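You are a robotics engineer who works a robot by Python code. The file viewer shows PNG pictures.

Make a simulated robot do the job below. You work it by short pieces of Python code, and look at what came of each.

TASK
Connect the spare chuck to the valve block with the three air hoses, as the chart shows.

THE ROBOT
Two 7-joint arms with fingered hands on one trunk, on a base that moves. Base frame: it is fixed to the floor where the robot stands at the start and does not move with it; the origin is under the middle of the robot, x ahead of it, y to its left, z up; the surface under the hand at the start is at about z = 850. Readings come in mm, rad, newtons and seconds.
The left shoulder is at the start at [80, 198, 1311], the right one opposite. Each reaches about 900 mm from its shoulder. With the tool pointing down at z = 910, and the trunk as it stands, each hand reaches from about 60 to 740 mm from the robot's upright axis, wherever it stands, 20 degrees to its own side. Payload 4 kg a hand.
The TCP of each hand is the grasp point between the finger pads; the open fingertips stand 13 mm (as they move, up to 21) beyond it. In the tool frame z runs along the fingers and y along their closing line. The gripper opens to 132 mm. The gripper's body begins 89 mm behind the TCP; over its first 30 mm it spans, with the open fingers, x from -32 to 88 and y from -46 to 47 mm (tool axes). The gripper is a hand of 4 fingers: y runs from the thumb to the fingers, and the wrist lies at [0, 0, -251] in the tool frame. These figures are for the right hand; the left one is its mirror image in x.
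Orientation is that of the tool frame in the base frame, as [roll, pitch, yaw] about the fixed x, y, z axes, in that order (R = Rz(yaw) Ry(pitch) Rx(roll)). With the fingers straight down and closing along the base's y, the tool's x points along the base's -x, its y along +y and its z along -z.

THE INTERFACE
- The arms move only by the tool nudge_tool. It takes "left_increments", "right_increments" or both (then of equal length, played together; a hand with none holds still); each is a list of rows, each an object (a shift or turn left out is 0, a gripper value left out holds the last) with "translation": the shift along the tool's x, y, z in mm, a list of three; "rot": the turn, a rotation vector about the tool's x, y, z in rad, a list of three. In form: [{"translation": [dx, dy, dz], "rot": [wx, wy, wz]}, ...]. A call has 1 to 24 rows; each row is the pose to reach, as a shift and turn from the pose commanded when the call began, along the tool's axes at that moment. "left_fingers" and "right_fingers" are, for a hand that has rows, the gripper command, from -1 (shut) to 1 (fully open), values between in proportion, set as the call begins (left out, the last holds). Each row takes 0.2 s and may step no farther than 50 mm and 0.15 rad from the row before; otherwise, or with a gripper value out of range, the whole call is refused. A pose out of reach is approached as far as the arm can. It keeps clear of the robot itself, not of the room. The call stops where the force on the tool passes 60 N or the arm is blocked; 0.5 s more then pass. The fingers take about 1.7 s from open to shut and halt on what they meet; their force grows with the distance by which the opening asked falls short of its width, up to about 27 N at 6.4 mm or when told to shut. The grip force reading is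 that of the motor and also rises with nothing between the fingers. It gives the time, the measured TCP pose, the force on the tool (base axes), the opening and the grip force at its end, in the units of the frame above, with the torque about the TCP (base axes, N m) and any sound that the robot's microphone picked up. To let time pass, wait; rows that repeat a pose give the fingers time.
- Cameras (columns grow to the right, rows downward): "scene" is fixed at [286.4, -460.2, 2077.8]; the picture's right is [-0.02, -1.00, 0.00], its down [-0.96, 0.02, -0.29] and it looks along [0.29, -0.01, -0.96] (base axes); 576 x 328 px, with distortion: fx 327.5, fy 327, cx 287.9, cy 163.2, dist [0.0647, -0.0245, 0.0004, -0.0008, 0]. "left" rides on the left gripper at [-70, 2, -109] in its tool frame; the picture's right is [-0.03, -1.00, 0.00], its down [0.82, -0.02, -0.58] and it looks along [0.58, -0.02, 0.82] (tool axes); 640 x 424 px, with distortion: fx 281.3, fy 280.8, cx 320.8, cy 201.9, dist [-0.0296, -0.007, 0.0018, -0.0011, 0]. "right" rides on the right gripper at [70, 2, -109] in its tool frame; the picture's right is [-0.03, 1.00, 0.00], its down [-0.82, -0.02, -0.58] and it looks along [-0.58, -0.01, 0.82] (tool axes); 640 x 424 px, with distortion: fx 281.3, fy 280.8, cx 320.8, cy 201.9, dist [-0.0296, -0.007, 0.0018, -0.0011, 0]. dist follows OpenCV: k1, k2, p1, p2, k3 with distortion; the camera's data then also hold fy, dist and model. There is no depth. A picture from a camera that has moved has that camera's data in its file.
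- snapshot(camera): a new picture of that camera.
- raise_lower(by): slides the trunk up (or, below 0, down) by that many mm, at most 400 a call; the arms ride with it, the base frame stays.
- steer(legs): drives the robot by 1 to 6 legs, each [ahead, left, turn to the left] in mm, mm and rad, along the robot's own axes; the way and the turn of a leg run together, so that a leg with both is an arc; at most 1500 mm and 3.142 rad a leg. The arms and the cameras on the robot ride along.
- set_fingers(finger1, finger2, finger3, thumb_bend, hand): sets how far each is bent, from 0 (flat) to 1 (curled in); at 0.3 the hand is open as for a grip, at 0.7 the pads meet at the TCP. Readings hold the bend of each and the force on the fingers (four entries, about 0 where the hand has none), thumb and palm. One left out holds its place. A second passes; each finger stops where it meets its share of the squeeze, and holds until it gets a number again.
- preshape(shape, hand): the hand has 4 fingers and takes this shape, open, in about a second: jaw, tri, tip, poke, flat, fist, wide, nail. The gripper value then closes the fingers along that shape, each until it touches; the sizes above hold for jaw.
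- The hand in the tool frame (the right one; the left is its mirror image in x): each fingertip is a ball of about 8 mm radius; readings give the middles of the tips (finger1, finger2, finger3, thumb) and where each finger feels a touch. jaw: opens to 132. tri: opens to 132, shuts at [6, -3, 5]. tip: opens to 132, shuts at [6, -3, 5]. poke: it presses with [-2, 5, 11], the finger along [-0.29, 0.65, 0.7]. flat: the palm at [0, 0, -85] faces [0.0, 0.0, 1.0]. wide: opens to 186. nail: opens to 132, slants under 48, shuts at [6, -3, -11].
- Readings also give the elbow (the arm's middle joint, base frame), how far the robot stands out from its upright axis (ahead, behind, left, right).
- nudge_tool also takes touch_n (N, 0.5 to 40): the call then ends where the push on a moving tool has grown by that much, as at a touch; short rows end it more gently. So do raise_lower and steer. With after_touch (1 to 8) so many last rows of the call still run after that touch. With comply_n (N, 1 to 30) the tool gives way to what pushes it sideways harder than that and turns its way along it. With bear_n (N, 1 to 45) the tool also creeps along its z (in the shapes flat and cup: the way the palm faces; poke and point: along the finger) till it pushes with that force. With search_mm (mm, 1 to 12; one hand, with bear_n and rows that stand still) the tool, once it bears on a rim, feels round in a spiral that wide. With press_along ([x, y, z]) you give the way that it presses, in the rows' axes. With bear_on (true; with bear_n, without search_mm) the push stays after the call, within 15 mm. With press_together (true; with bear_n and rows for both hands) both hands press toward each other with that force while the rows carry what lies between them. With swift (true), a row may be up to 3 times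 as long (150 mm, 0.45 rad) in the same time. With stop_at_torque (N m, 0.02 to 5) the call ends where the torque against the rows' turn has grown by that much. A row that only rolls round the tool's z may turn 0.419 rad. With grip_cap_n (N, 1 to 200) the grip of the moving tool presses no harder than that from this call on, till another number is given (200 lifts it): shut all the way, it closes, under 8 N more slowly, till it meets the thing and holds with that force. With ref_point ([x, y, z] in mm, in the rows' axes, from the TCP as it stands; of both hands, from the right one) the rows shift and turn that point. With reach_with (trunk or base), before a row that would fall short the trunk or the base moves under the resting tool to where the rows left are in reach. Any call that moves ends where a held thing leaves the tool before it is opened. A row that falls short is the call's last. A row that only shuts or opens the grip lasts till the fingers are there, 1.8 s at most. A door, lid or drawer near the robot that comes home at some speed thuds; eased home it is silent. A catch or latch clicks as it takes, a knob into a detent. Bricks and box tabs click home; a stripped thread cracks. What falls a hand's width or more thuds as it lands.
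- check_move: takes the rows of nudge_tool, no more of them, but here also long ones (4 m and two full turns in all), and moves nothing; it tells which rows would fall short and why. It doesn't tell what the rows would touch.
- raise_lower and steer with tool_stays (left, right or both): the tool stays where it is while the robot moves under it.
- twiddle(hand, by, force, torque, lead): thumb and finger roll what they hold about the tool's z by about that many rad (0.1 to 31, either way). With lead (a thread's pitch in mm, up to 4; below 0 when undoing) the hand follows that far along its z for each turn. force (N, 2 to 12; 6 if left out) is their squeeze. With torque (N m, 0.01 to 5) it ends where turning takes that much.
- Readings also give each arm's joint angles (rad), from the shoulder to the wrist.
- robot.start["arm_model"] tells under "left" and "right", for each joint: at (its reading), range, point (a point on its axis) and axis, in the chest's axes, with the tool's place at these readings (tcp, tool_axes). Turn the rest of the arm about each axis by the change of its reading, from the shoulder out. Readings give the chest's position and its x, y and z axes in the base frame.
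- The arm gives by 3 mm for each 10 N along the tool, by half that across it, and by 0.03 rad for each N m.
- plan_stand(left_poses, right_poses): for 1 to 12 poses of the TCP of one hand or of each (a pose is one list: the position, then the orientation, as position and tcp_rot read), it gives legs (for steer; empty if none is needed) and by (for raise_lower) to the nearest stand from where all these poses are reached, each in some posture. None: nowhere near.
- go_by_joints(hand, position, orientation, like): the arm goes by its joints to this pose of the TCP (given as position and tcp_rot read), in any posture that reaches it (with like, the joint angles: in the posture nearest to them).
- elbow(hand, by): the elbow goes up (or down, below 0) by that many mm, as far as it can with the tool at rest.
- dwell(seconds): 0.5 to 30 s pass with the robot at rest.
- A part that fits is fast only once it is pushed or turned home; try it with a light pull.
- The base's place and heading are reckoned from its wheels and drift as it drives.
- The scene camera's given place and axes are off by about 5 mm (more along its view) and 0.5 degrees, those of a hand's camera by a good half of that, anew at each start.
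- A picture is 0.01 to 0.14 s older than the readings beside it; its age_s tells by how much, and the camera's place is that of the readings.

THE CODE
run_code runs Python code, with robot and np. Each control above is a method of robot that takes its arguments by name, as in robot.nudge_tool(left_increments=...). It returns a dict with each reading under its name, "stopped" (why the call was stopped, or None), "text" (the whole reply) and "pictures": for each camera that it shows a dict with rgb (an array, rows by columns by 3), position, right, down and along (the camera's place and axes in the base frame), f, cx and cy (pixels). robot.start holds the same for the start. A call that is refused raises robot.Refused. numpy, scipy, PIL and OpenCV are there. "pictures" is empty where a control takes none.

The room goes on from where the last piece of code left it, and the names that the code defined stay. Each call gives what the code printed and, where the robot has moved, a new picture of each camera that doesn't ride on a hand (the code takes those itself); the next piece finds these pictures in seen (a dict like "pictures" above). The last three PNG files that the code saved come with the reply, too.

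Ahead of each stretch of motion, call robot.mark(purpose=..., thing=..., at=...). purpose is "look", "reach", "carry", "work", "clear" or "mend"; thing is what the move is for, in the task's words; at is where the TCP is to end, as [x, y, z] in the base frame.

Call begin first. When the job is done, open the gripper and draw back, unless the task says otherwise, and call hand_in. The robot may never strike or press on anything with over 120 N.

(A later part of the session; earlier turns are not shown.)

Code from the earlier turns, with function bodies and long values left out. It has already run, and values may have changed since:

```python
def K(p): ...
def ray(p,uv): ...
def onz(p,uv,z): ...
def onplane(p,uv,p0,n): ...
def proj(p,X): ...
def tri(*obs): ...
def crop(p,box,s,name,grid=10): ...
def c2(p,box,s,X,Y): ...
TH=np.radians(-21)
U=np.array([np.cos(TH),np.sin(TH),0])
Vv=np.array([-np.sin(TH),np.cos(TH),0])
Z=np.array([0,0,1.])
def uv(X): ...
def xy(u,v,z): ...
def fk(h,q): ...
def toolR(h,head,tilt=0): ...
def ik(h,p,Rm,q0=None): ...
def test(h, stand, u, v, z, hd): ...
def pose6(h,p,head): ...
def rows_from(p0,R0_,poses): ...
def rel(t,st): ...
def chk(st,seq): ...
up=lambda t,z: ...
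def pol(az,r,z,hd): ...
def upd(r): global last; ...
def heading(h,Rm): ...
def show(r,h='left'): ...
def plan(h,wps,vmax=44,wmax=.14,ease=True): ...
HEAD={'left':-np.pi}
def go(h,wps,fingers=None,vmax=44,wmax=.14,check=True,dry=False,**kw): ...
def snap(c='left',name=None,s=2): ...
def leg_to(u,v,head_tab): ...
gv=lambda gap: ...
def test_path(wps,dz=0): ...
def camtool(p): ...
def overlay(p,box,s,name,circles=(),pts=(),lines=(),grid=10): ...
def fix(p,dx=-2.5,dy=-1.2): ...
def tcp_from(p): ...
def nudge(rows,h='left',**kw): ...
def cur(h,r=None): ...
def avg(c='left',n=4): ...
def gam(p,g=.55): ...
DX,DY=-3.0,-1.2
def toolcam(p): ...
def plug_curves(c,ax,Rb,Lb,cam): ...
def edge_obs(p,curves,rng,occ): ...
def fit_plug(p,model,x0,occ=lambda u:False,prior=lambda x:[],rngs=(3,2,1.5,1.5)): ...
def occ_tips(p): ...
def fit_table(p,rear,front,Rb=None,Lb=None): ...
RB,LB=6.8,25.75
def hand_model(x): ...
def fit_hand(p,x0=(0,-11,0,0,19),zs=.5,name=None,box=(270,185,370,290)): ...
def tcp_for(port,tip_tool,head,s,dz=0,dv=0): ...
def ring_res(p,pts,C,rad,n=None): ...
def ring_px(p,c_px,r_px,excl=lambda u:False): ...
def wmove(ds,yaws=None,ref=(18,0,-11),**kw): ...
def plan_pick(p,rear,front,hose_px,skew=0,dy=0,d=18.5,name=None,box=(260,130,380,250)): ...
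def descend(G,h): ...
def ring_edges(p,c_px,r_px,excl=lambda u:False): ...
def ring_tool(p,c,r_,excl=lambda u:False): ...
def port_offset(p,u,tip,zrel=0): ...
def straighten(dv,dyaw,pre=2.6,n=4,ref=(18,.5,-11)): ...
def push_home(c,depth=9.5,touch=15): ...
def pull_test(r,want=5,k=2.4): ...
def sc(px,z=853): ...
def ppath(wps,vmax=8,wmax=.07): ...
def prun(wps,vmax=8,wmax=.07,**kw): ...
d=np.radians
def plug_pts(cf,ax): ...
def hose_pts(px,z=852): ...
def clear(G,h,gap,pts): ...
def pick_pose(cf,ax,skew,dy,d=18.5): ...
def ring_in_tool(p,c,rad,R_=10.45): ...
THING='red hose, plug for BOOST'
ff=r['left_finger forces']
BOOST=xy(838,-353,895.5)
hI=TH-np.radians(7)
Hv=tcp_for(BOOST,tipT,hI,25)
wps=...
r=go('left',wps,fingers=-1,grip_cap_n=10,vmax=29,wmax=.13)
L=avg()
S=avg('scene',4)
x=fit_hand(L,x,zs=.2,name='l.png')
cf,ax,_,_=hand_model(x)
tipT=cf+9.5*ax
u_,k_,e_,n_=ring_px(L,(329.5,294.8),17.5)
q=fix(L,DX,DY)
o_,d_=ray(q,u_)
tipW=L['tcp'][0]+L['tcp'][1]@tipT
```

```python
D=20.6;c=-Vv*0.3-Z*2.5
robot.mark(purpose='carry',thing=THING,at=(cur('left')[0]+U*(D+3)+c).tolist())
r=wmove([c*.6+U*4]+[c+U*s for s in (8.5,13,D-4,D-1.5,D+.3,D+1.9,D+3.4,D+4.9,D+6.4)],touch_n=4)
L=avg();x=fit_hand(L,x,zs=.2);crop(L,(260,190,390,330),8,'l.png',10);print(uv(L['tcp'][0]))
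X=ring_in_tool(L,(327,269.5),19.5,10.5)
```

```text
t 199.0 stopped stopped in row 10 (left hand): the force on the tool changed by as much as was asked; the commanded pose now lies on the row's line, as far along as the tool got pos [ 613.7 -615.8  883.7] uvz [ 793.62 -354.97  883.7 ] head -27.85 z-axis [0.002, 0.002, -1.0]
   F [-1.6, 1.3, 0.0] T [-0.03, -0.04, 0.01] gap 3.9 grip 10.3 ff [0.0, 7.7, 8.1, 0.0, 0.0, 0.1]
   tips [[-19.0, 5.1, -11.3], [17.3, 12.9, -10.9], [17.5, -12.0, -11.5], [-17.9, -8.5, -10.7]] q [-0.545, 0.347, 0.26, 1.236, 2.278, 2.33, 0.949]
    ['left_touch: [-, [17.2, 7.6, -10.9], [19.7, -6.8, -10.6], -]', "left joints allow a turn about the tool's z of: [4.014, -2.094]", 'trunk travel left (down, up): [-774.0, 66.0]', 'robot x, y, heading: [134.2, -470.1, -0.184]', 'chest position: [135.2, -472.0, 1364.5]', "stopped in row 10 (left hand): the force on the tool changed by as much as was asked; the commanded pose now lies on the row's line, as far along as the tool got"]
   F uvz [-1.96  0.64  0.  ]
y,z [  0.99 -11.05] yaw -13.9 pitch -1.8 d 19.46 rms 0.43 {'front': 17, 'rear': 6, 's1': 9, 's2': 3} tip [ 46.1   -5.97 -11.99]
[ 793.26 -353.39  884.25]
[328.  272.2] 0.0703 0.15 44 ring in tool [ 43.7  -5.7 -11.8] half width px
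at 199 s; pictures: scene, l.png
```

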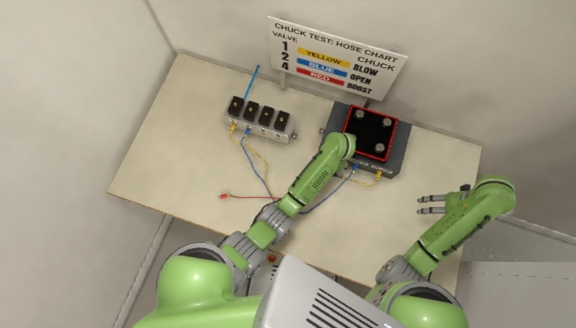

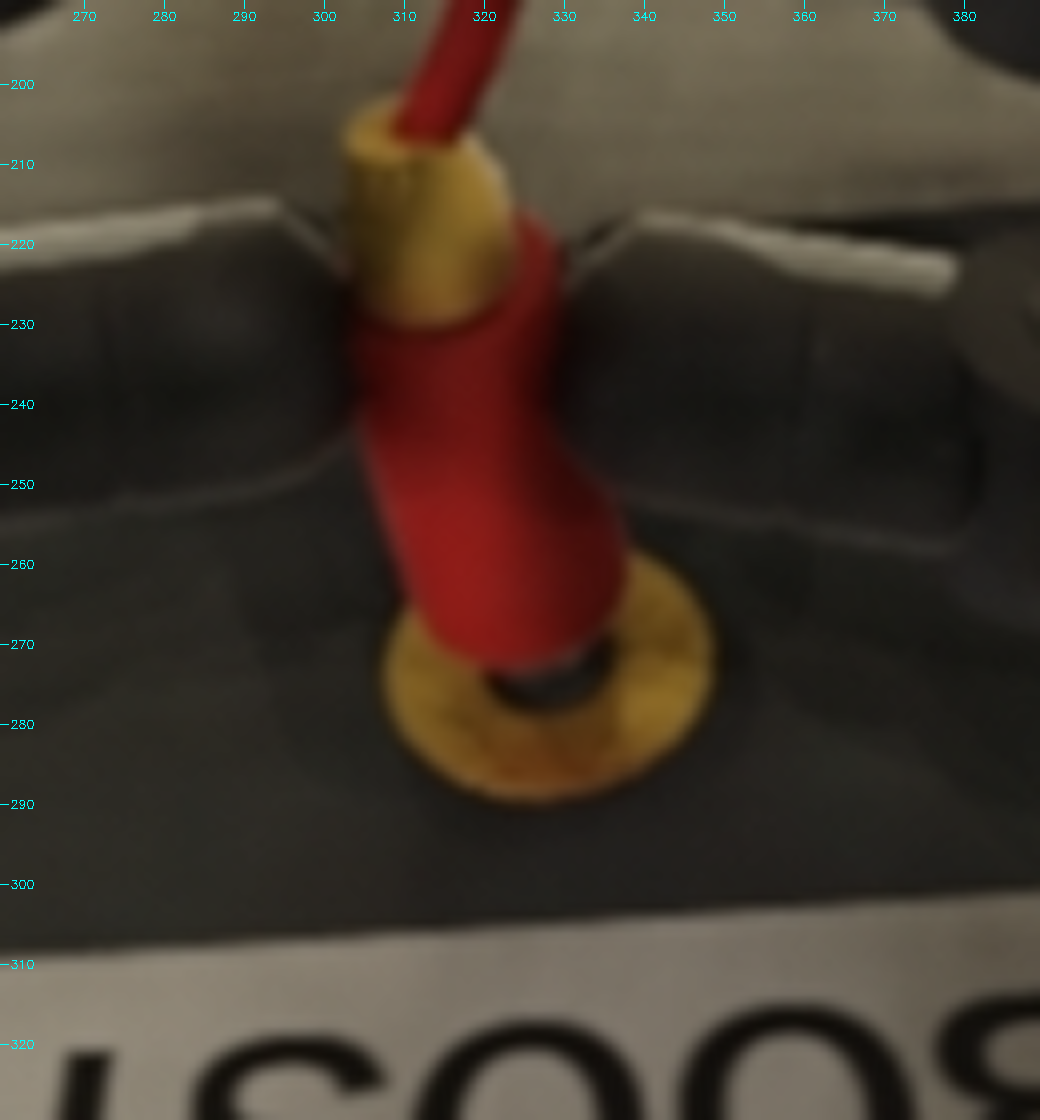

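```python
def straighten2(dv,dyaw,dz,pre=2.6,n=4,ref=(18,.5,-11)):
    return wmove([U*pre*.6]+[U*(pre*(.7+.3*(i+1)/n))+(Vv*dv+Z*dz)*(i+1)/n for i in range(n)],yaws=[0]+[np.radians(dyaw)*(i+1)/n for i in range(n)],ref=ref,left_fingers=-1,grip_cap_n=6,touch_n=12)
robot.mark(purpose='work',thing=THING+', press home',at=(cur('left')[0]+U*11+Vv*3).tolist())
r=straighten2(4.0,5,.7)
L=avg();x=fit_hand(L,(0,-11,-.12,0,18.5),zs=.2);crop(L,(260,190,390,330),8,'l.png',10);print(uv(L['tcp'][0]),np.degrees(heading('left',L['tcp'][1])-TH))
X=ring_in_tool(L,(320,268.5),19.5,10.5)
```

```text
t 200.6 stopped None pos [ 613.  -615.5  885.1] uvz [ 792.86 -354.94  885.1 ] head -23.38 z-axis [0.003, 0.004, -1.0]
   F [-5.5, 0.5, 0.0] T [0.0, -0.08, -0.09] gap 3.4 grip 5.6 ff [0.0, 6.1, 3.2, 0.0, 0.0, 0.0]
   tips [[-19.0, 5.1, -11.3], [18.2, 13.7, -11.4], [18.0, -11.6, -11.5], [-18.4, -9.9, -10.4]] q [-0.541, 0.354, 0.251, 1.237, 2.276, 2.33, 1.026]
    ['left_touch: [-, [18.0, 7.4, -11.2], [18.8, -4.9, -11.3], -]', "left joints allow a turn about the tool's z of: [4.189, -1.92]", 'trunk travel left (down, up): [-774.0, 66.0]', 'robot x, y, heading: [134.2, -470.1, -0.184]', 'chest position: [133.5, -472.3, 1364.9]']
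   F uvz [-5.31 -1.5   0.  ]
y,z [  2.   -11.12] yaw -6.6 pitch -2.3 d 18.21 rms 0.43 {'front': 17, 'rear': 5, 's1': 6, 's2': 5} tip [ 45.5   -1.17 -12.23]
[ 793.1  -352.86  884.65] -2.2453279545977756
[318.8 271.4] 0.0706 0.11 43 ring in tool [ 43.2  -0.9 -11.8] half width px
at 201 s; pictures: scene, l.png
```

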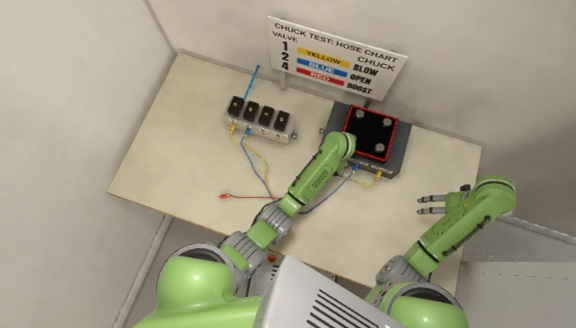

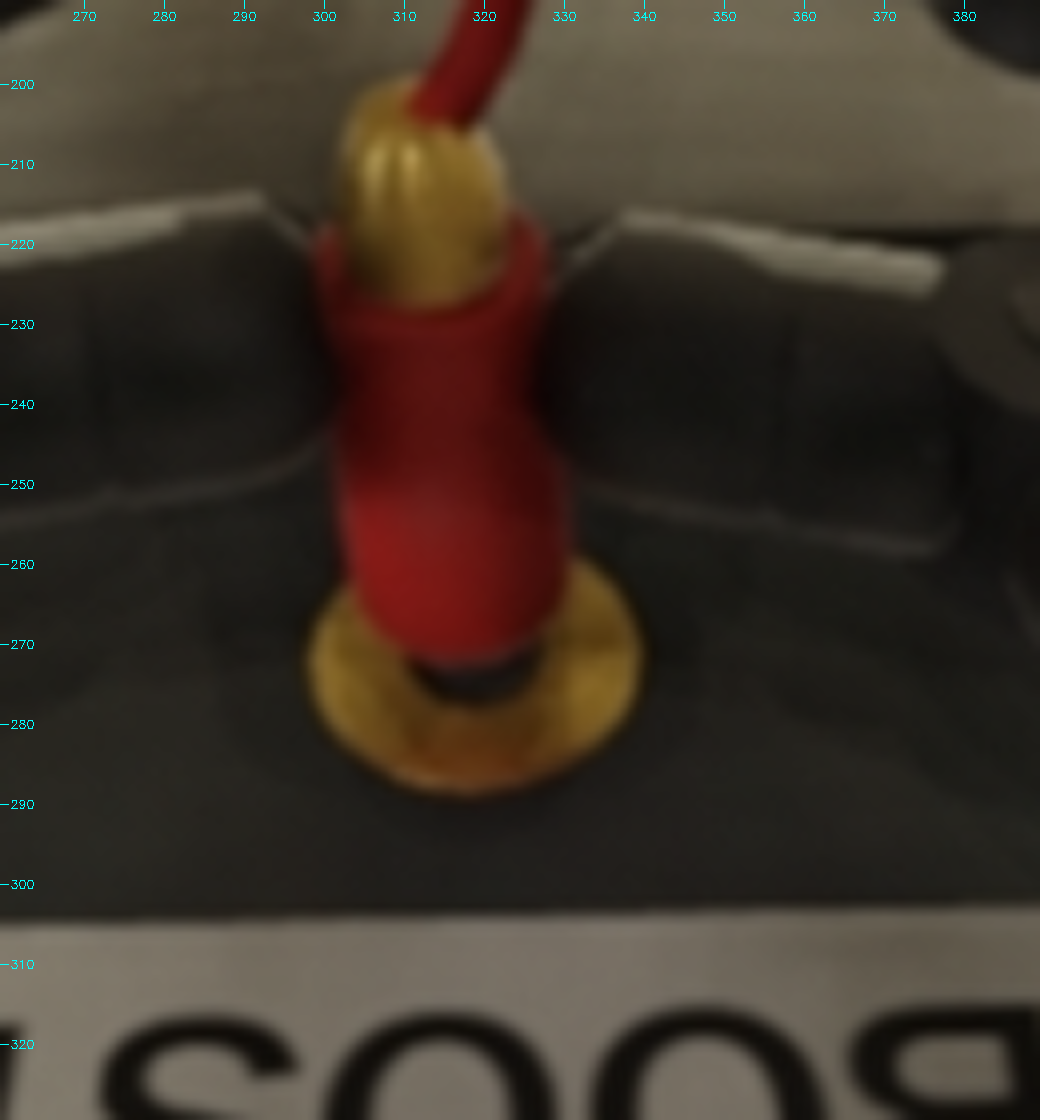

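```python
c=1.0*Vv+.6*Z
r=wmove([c*.4,c*.8]+[c+U*s for s in np.linspace(.6,15.5,13)],left_fingers=-1,grip_cap_n=20,touch_n=18)
print('snap' in r['text'])
L=avg();crop(L,(260,190,390,330),8,'l.png',10);print(uv(L['tcp'][0]))
```

```text
t 203.9 stopped None pos [ 622.7 -617.2  885.6] uvz [ 802.53 -353.05  885.6 ] head -23.09 z-axis [0.002, 0.003, -1.0]
   F [-19.3, 7.5, 1.6] T [-0.08, -0.22, -0.06] gap 1.3 grip 20.0 ff [0.0, 17.7, 17.2, 0.0, 0.0, 0.0]
   tips [[-18.4, 2.4, -12.2], [18.1, 12.4, -11.5], [18.2, -10.0, -13.0], [-17.7, -6.9, -10.8]] q [-0.531, 0.4, 0.225, 1.192, 2.302, 2.293, 1.044]
    ['left_touch: [-, [18.2, 7.7, -10.9], [18.6, -5.0, -11.0], -]', "left joints allow a turn about the tool's z of: [4.189, -1.92]", 'trunk travel left (down, up): [-774.0, 66.0]', 'robot x, y, heading: [134.1, -470.0, -0.184]', 'chest position: [129.8, -470.9, 1364.4]', 'heard: snap']
   F uvz [-20.71   0.09   1.6 ]
True
[ 801.67 -352.42  884.25]
at 204 s; pictures: scene, l.png
```

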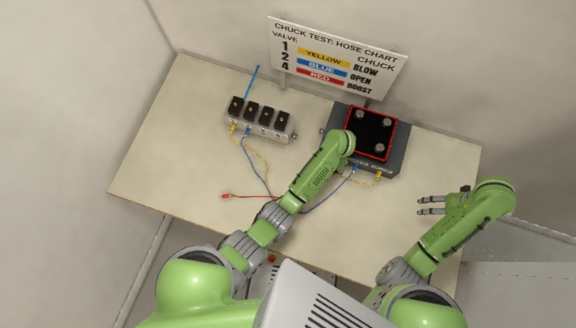

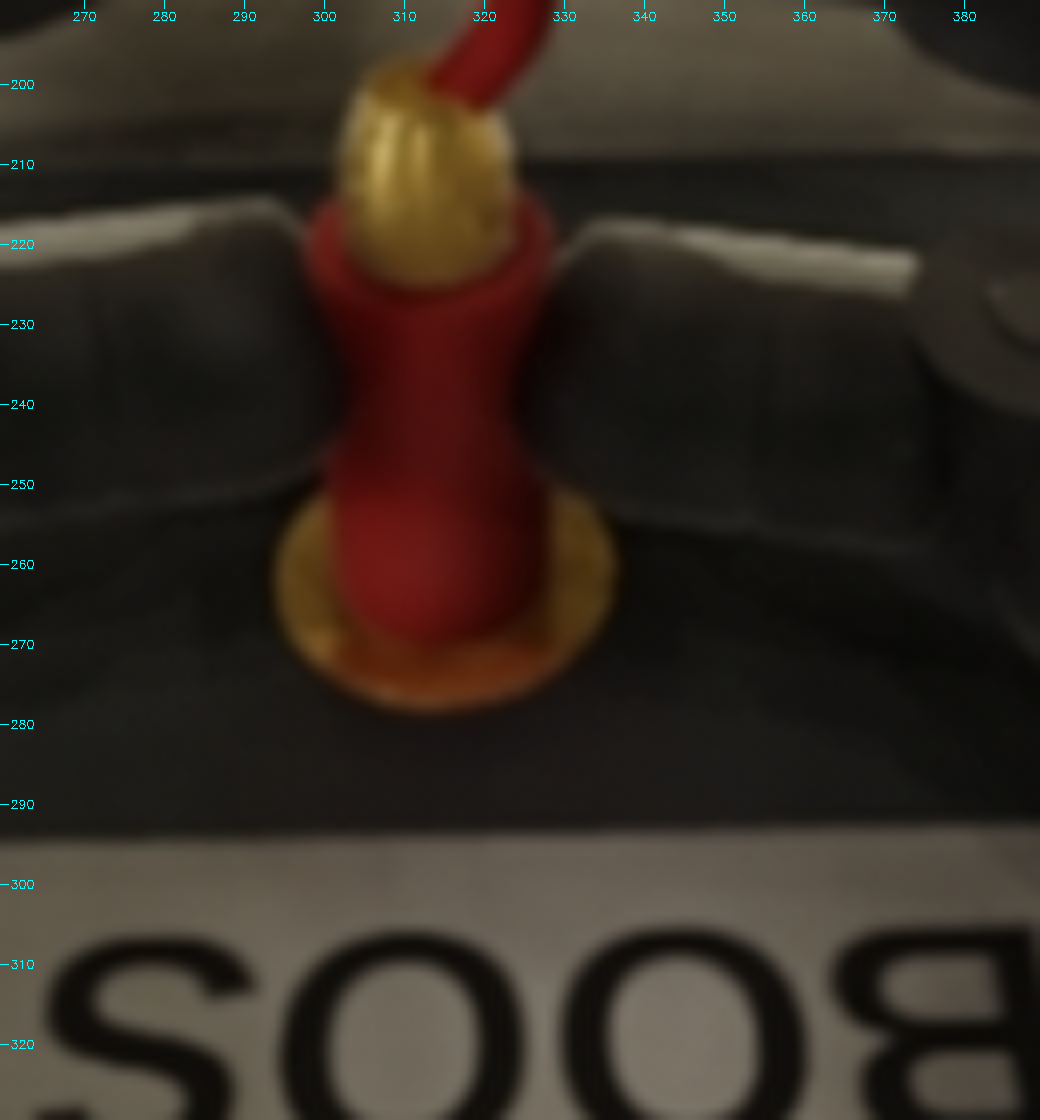

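```python
r=pull_test(r,want=5,k=2.1)
L=avg();crop(L,(260,190,390,330),6,'l.png',10);print(uv(L['tcp'][0]))
S=avg('scene',4);crop(S,(210,175,270,215),18,'s.png',5)
```

```text
t 205.4 stopped None pos [ 620.3 -616.4  884.4] uvz [ 800.   -353.16  884.4 ] head -23.15 z-axis [0.004, 0.004, -1.0]
   F [3.3, -3.8, -0.7] T [0.02, 0.05, -0.07] gap 1.3 grip 20.0 ff [0.1, 17.8, 16.9, 0.0, 0.0, 0.0]
   tips [[-18.4, 2.4, -12.2], [17.9, 12.7, -11.3], [17.7, -10.0, -11.8], [-17.7, -6.9, -10.8]] q [-0.536, 0.37, 0.248, 1.222, 2.279, 2.321, 1.028]
    ['left_mean force: [2.39, -2.88, -1.31]', 'left_touch: [-, [18.2, 8.1, -10.0], [20.3, -4.8, -10.5], -]', 'right_mean force: [-0.4, -0.05, -0.1]', "left joints allow a turn about the tool's z of: [4.189, -1.92]", 'trunk travel left (down, up): [-774.0, 66.0]', 'robot x, y, heading: [134.4, -470.1, -0.184]', 'chest position: [135.4, -473.7, 1364.1]']
   F uvz [ 3.26 -1.83 -1.31]
[ 799.94 -351.5   885.37]
at 205 s; pictures: scene, l.png, s.png
```

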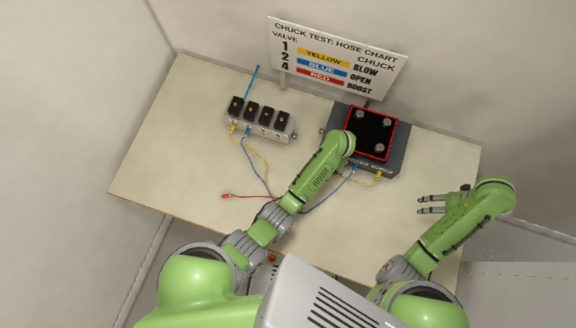

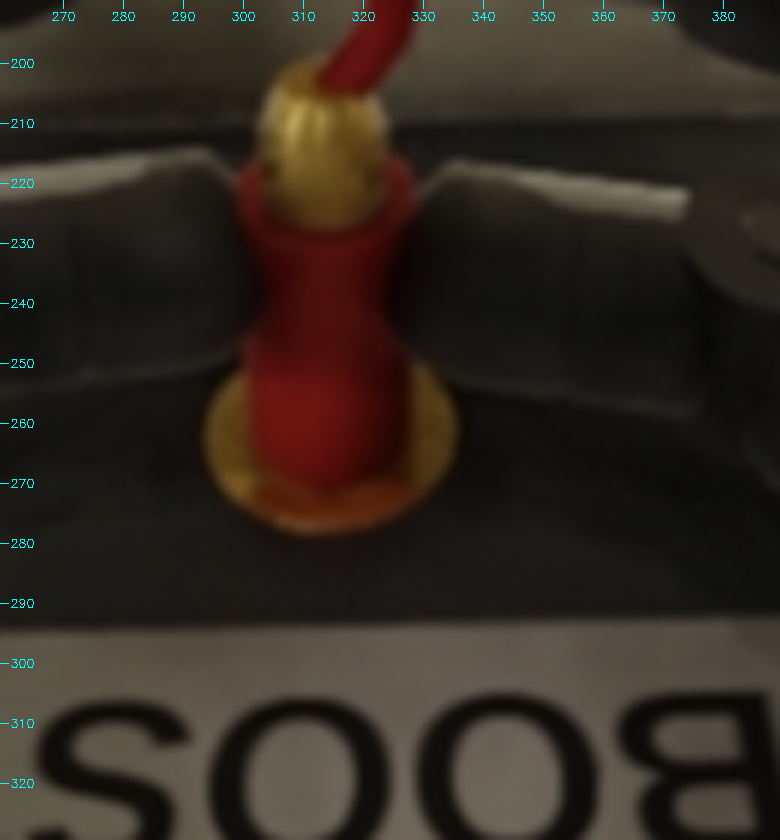

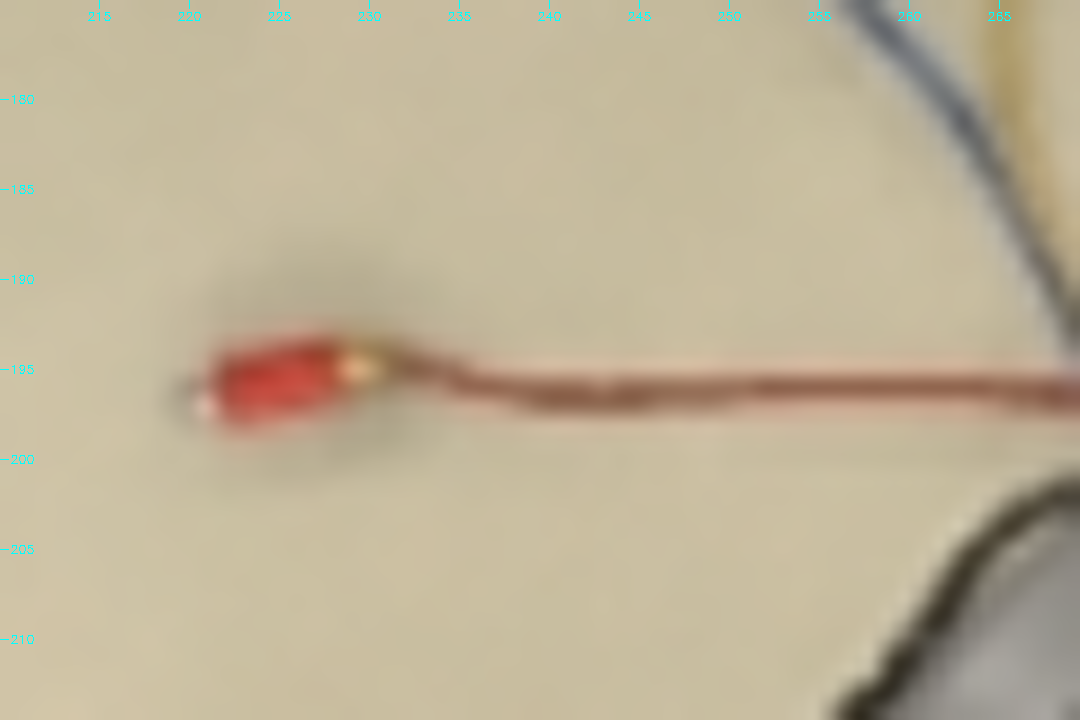

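```python
f=sc((221.5,196.4),857);b=sc((228.2,195.0),857);hh=np.arctan2(*(f-b)[1::-1]);print(f,b,np.degrees(hh))
cfr=xy(*(f+[5.5,-6,0]));axr=np.array([np.cos(hh+TH),np.sin(hh+TH),0])
Gr,hr=pick_pose(cfr,axr,-6,1,18.5);Gr[2]=886;print(uv(Gr),np.degrees(hr))
t,Rm=cur('left');h0=HEAD['left']
wps=[(t-3*U+23*Z,h0),(xy(755,-335,922),h0+np.radians(10)),(xy(660,-210,908),np.radians(35)),(xy(603,-105,894),np.radians(75)),(Gr,hr)]
go('left',wps,vmax=36,dry=True)
print(test_path([(xy(700,-250,915),10),(xy(603,-105,894),70),(Gr,np.degrees(hr)),(np.r_[Gr[:2],846],np.degrees(hr)),(np.r_[Gr[:2],875],np.degrees(hr))]))
```

```text
[552.64 -10.74 857.  ] [566.22 -32.17 857.  ] 122.34655775664586
[575.14 -48.94 886.  ] 95.34655775664586
18 every row is in reach
left fingertips at the last pose, as now bent (base frame): [[522.0, -269.0, 897.0], [529.0, -232.0, 896.0], [506.0, -234.0, 897.0], [512.0, -269.0, 896.0]]
every row is in reach
at 205 s; pictures: scene
```

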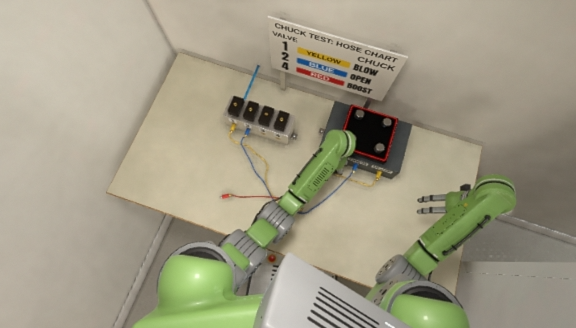

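```python
t,Rm=cur('left')
robot.mark(purpose='clear',thing=THING,at=(t+22*Z).tolist())
r=wmove([1.5*U-.4*Z-.5*Vv]*3+[U+3*Z-.5*Vv],left_fingers=gv(30))
t,Rm=cur('left');h0=HEAD['left']
THING='red hose, plug for valve 4'
robot.mark(purpose='reach',thing=THING,at=Gr.tolist())
r=go('left',[(t-3*U+20*Z,h0),(xy(755,-335,922),h0+np.radians(10)),(xy(660,-210,908),np.radians(35)),(xy(603,-105,894),np.radians(75)),(Gr,hr)],vmax=36,wmax=.14)
L=avg();crop(L,(220,60,440,260),5,'l.png',20)
```

```text
t 206.6 stopped None pos [ 619.6 -615.7  887.9] uvz [ 799.09 -352.76  887.9 ] head -22.98 z-axis [0.003, 0.003, -1.0]
   F [0.6, 0.1, -0.7] T [-0.02, 0.0, -0.01] gap 31.5 grip 0.0 ff [0.1, 0.0, 0.0, 0.0, 0.0, 0.1]
   tips [[-18.6, 24.0, -11.3], [17.8, 23.4, -10.9], [18.4, -22.5, -10.9], [-18.4, -23.4, -11.4]] q [-0.538, 0.367, 0.255, 1.225, 2.269, 2.337, 1.021]
    ["left joints allow a turn about the tool's z of: [4.189, -1.92]", 'trunk travel left (down, up): [-774.0, 66.0]', 'robot x, y, heading: [134.2, -470.0, -0.184]', 'chest position: [134.0, -472.6, 1363.7]']
   F uvz [ 0.52  0.31 -0.7 ]
t 210.4 stopped None pos [ 519.2 -249.5  886.3] uvz [574.13 -46.86 886.3 ] head 95.34 z-axis [-0.003, -0.0, -1.0]
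   F [0.4, 0.3, -0.9] T [0.0, -0.01, -0.01] gap 30.9 grip 0.1 ff [0.1, 0.0, 0.0, 0.1, 0.0, 0.0]
   tips [[-18.1, 22.7, -11.4], [17.8, 23.4, -10.9], [18.4, -22.5, -10.9], [-18.4, -23.4, -11.4]] q [0.339, -0.253, 0.208, 2.082, 1.92, 2.782, 1.859]
    ["left joints allow a turn about the tool's z of: [2.443, -1.222]", 'trunk travel left (down, up): [-774.0, 66.0]', 'robot x, y, heading: [134.2, -470.1, -0.184]', 'chest position: [134.7, -471.5, 1363.9]']
at 210 s; pictures: scene, l.png
```

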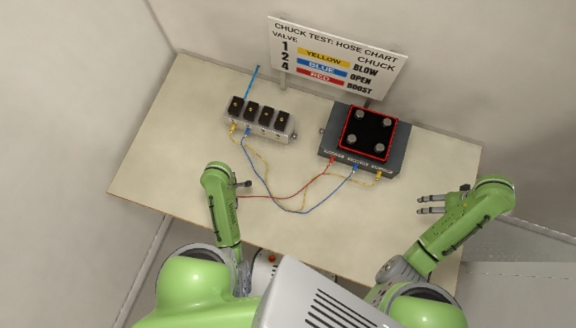

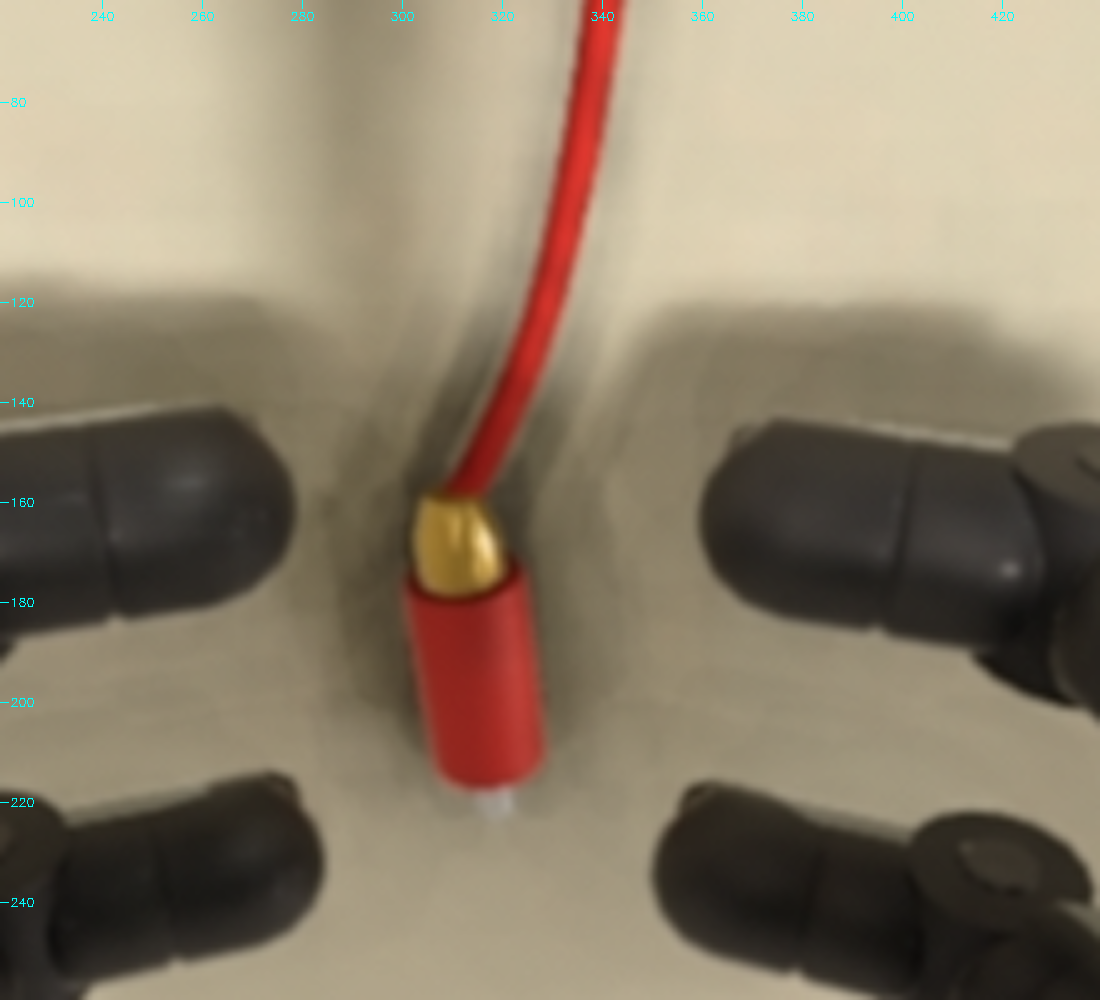

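```python
hp=[(313,157),(322,137),(330,115),(336,90),(341,62)]
G,h=plan_pick(L,(312,180.5),(317.5,217.5),hp,skew=-6,dy=1,d=18.0,name='l2.png',box=(280,130,380,235))
q=fix(L,DX,DY)
x2,e,c,m2=fit_table(L,(312,180.5),(317.5,217.5),RB,LB);cf2,ax2,_,_=m2(x2)
H=hose_pts(hp);cl=(min(clear(G,h,30,H).values()),min(clear(G,h,30,plug_pts(cf2,ax2)).values()));print(cl,e)
if min(cl)>3 and e<.45:
    robot.mark(purpose='reach',thing=THING,at=np.r_[G[:2],847].tolist())
    r=descend(G,h)
    L=avg();crop(L,(240,120,400,300),5,'l.png',20);x=fit_hand(L,(1,-10,-.1,0,18.5),zs=.2)
```

```text
plug front [557.71 -16.24 856.8 ] head 103.1 rms 0.36 G [ 520.16 -250.54  856.8 ] hand head 97.1
  points in new tool frame [[1.8, 1.3], [-9.8, -3.6], [-21.6, -7.5], [-33.7, -10.1], [-46.1, -12.0]]
(np.float64(7.0), np.float64(7.3)) 0.35700766958159524
t 212.7 stopped None pos [ 523.7 -252.1  847.2] uvz [579.26 -47.68 847.2 ] head 96.49 z-axis [0.003, -0.004, -1.0]
   F [0.2, -0.3, 2.5] T [-0.02, 0.0, -0.03] gap 31.3 grip 0.0 ff [0.0, 0.9, 0.8, 0.0, 0.5, 0.1]
   tips [[-18.1, 22.7, -11.4], [17.8, 23.4, -10.9], [18.4, -22.5, -10.9], [-18.4, -23.4, -11.4]] q [0.325, -0.19, 0.037, 2.073, 2.182, 2.475, 2.152]
    ['left_touch: [-, [19.7, 17.9, -2.7], [20.2, -18.0, -3.8], [-18.8, -22.6, -3.4]]', "left joints allow a turn about the tool's z of: [5.236, -0.698]", 'trunk travel left (down, up): [-774.0, 66.0]', 'robot x, y, heading: [134.2, -470.1, -0.184]', 'chest position: [134.4, -471.7, 1364.0]']
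y,z [  0.23 -10.94] yaw -7.5 pitch -6.2 d 18.61 rms 0.49 {'front': 17, 'rear': 6, 's1': 16, 's2': 16} tip [ 45.71  -3.39 -13.99]
at 213 s; pictures: scene, l2.png, l.png
```

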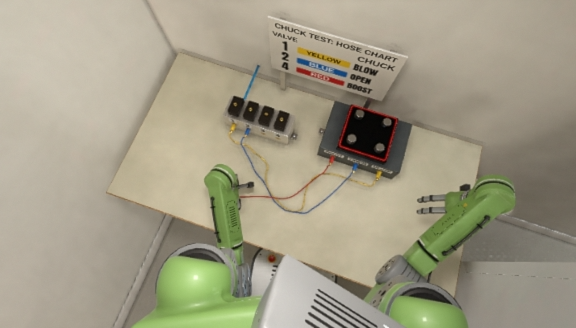

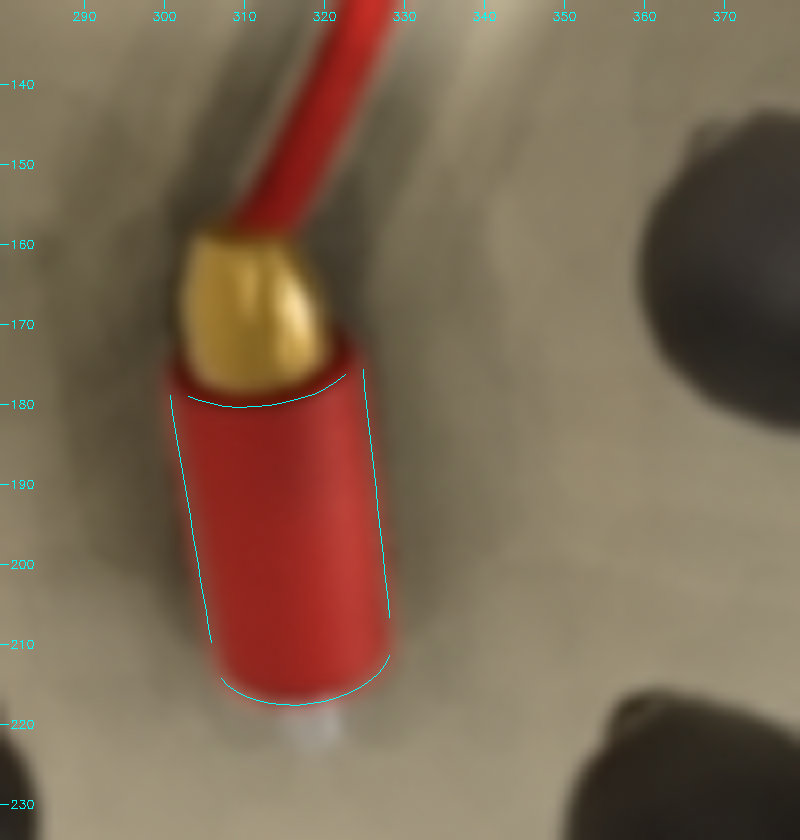

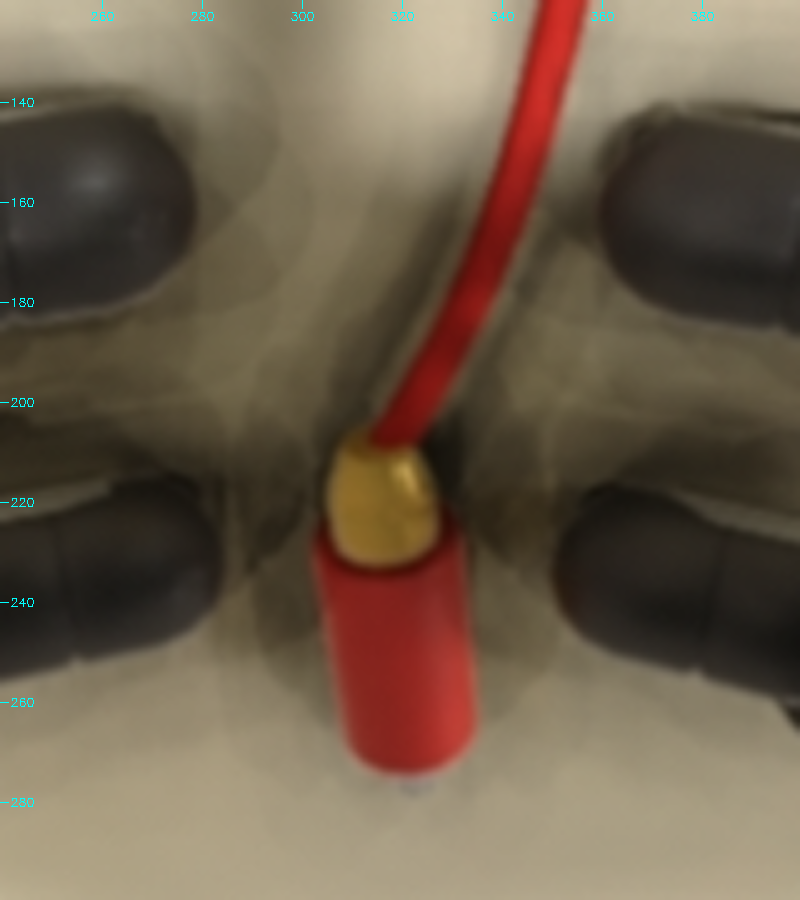

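```python
r=nudge([(1.8,0,0)]+[(3.1,0,0)]*5,left_fingers=-1,grip_cap_n=5,bear_n=3)
L=avg();x=fit_hand(L,(0,-10.5,-.2,0,18.8),zs=.2,name='l.png')
ff=r['left_finger forces']
if ff[1]>2 and ff[2]>2 and abs(x[0])<3 and x[4]<21:
    t,Rm=cur('left')
    robot.mark(purpose='carry',thing=THING,at=(t+24*Z).tolist())
    r=nudge([(0,0,-8),(0,0,-16),(0,0,-24)])
    L=avg();x=fit_hand(L,x,zs=.2,name='l2.png')
```

```text
t 214.4 stopped None pos [ 522.  -250.7  847.7] uvz [577.17 -46.98 847.7 ] head 96.49 z-axis [0.005, -0.004, -1.0]
   F [-0.9, 0.5, 6.9] T [-0.12, -0.02, 0.01] gap 4.5 grip 1.3 ff [2.7, 0.5, 0.4, 0.0, 3.4, 0.0]
   tips [[-18.1, 4.7, -9.9], [18.4, 14.1, -9.6], [17.7, -13.2, -11.3], [-18.0, -9.4, -10.3]] q [0.337, -0.194, 0.04, 2.075, 2.18, 2.477, 2.136]
    ['left_mean force: [-0.55, -0.46, 4.08]', 'left_touch: [[-17.4, 5.0, -2.2], [17.6, 8.4, -11.2], [19.8, -6.8, -11.1], [-18.5, -7.0, -1.3]]', 'right_mean force: [0.1, 0.01, 0.28]', "left joints allow a turn about the tool's z of: [5.236, -0.873]", 'trunk travel left (down, up): [-774.0, 66.0]', 'robot x, y, heading: [134.2, -470.1, -0.184]', 'chest position: [133.9, -472.0, 1364.1]']
y,z [  0.71 -11.05] yaw -12.4 pitch 2.1 d 17.06 rms 0.44 {'front': 17, 'rear': 10, 's1': 9, 's2': 5} tip [ 43.93  -4.99 -10.09]
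at 215 s; pictures: scene, l.png
```

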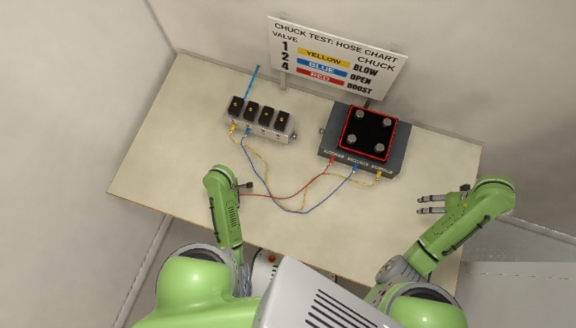

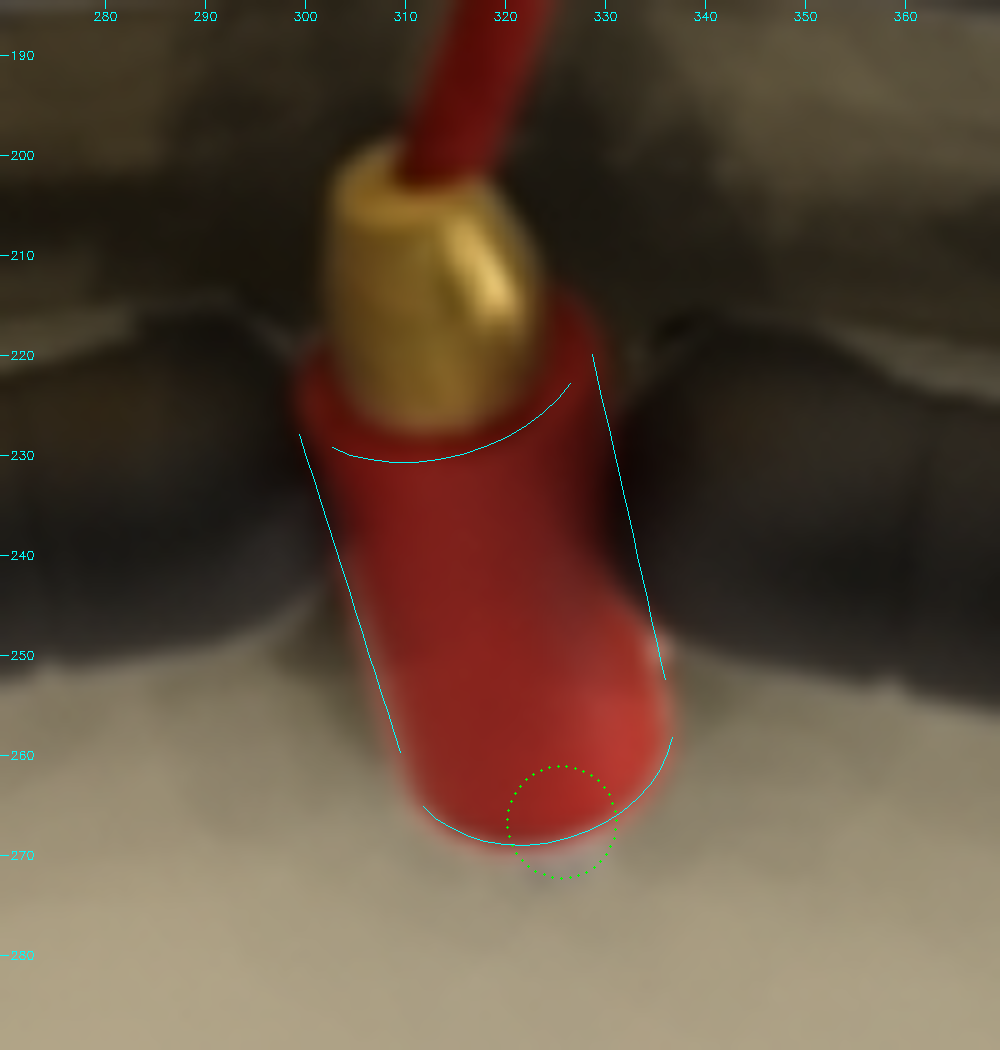

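```python
r=nudge([(0,0,0)]*2,left_fingers=-1,grip_cap_n=5,bear_n=3)
ff=r['left_finger forces']
if ff[1]>2 and ff[2]>2:
    t,Rm=cur('left')
    robot.mark(purpose='carry',thing=THING,at=(t+24*Z).tolist())
    r=nudge([(0,0,-8),(0,0,-16),(0,0,-24)])
L=avg();x=fit_hand(L,x,zs=.2,name='l2.png')
```

```text
t 215.6 stopped None pos [ 522.4 -250.8  847.4] uvz [577.58 -46.93 847.4 ] head 96.49 z-axis [0.003, -0.005, -1.0]
   F [0.1, -0.5, 4.6] T [-0.08, -0.01, -0.04] gap 3.4 grip 4.1 ff [1.7, 4.3, 3.7, 0.1, 2.3, 0.0]
   tips [[-18.1, 4.7, -9.9], [18.2, 13.3, -10.8], [17.7, -12.8, -11.6], [-18.9, -9.8, -10.2]] q [0.337, -0.194, 0.04, 2.075, 2.182, 2.478, 2.138]
    ['left_mean force: [-0.4, 0.27, 3.14]', 'left_touch: [[-17.8, 5.3, -3.5], [17.4, 7.2, -11.0], [19.0, -7.3, -10.4], [-17.0, -7.8, -3.0]]', 'right_mean force: [0.01, -0.04, 0.07]', "left joints allow a turn about the tool's z of: [5.236, -0.873]", 'trunk travel left (down, up): [-774.0, 66.0]', 'robot x, y, heading: [134.2, -470.1, -0.184]', 'chest position: [134.3, -471.8, 1364.1]']
t 216.6 stopped None pos [ 522.4 -249.1  871.1] uvz [576.97 -45.34 871.1 ] head 97.12 z-axis [0.003, -0.002, -1.0]
   F [0.3, 0.4, -0.7] T [0.02, 0.02, -0.01] gap 2.9 grip 5.0 ff [0.0, 4.0, 3.8, 0.0, 0.0, 0.0]
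   tips [[-18.1, 4.7, -9.9], [18.2, 13.3, -10.8], [17.7, -12.8, -11.6], [-18.9, -9.8, -10.2]] q [0.335, -0.211, 0.113, 2.093, 2.042, 2.648, 2.011]
    ['left_touch: [-, [17.0, 6.7, -10.6], [18.8, -6.5, -11.4], -]', "left joints allow a turn about the tool's z of: [5.236, -1.047]", 'trunk travel left (down, up): [-774.0, 66.0]', 'robot x, y, heading: [134.2, -470.1, -0.184]', 'chest position: [135.4, -472.3, 1364.9]']
y,z [  0.58 -10.85] yaw -11.2 pitch 2.6 d 17.14 rms 0.32 {'front': 17, 'rear': 8, 's1': 7, 's2': 3} tip [44.11 -4.59 -9.66]
at 217 s; pictures: scene, l2.png
```

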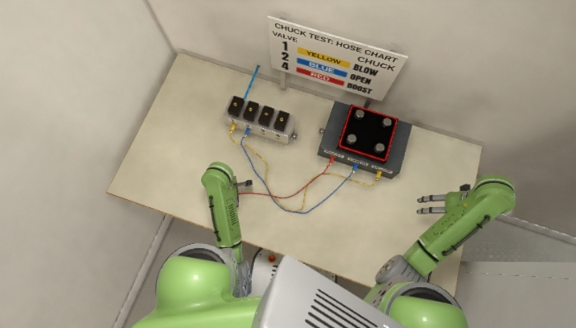

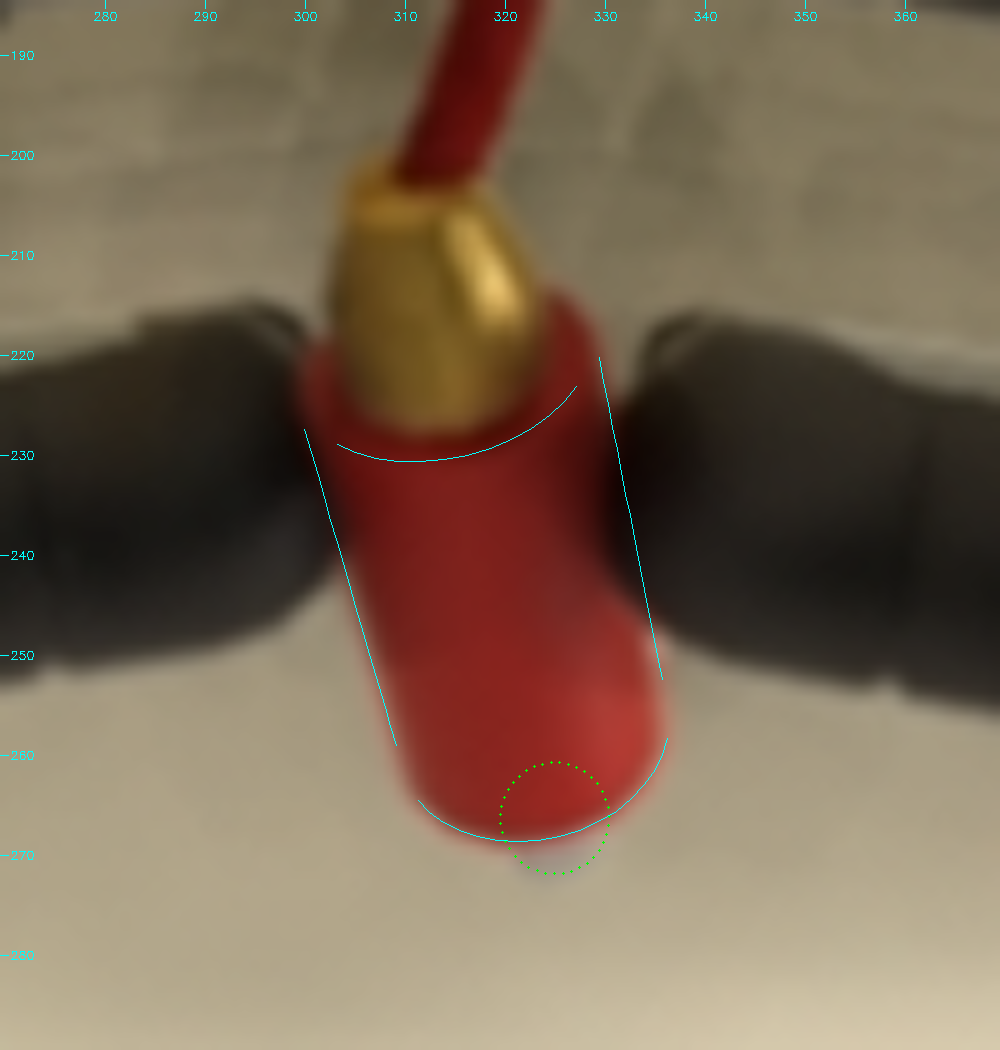

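```python
V4=xy(833,-136.5,895.5)
cf,ax,_,_=hand_model(x);tipT=cf+9.5*ax+[0,.8,0]
hI=TH-np.radians(5.5)
Hv=tcp_for(V4,tipT,hI,25);Hv[2]=885.3;print(uv(Hv))
robot.mark(purpose='carry',thing=THING,at=Hv.tolist())
wps=[(xy(605,-48,893),d(78)),(xy(675,-85,902),d(25)),(xy(735,-127,893),d(-16)),(Hv,hI)]
r=go('left',wps,fingers=-1,grip_cap_n=10,vmax=25,wmax=.14)
L=avg();x=fit_hand(L,x,zs=.2);crop(L,(200,150,480,400),4,'l.png',20)
S=avg('scene',4);crop(S,(200,110,400,250),5,'s.png',10)
```

```text
[ 763.73 -136.05  885.3 ]
t 220.7 stopped None pos [ 663.2 -401.6  885.6] uvz [ 763.07 -137.26  885.6 ] head -26.59 z-axis [-0.003, -0.0, -1.0]
   F [0.3, 0.9, -0.2] T [-0.02, 0.0, 0.04] gap 1.9 grip 10.1 ff [0.1, 9.0, 8.6, 0.0, 0.0, 0.0]
   tips [[-17.9, 3.4, -10.1], [18.2, 13.3, -10.8], [17.3, -12.4, -11.6], [-18.3, -9.2, -10.4]] q [-0.077, 0.11, 0.386, 1.424, 2.173, 2.484, 0.394]
    ['left_touch: [-, [18.2, 7.1, -10.7], [20.2, -6.8, -11.2], -]', "left joints allow a turn about the tool's z of: [3.665, -2.618]", 'trunk travel left (down, up): [-774.0, 66.0]', 'robot x, y, heading: [134.2, -470.1, -0.184]', 'chest position: [134.8, -472.5, 1364.5]']
y,z [  0.75 -10.84] yaw -9.7 pitch 1.6 d 17.47 rms 0.22 {'front': 17, 'rear': 8, 's1': 7, 's2': 3} tip [ 44.58  -3.77 -10.08]
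at 221 s; pictures: scene, l.png, s.png
```

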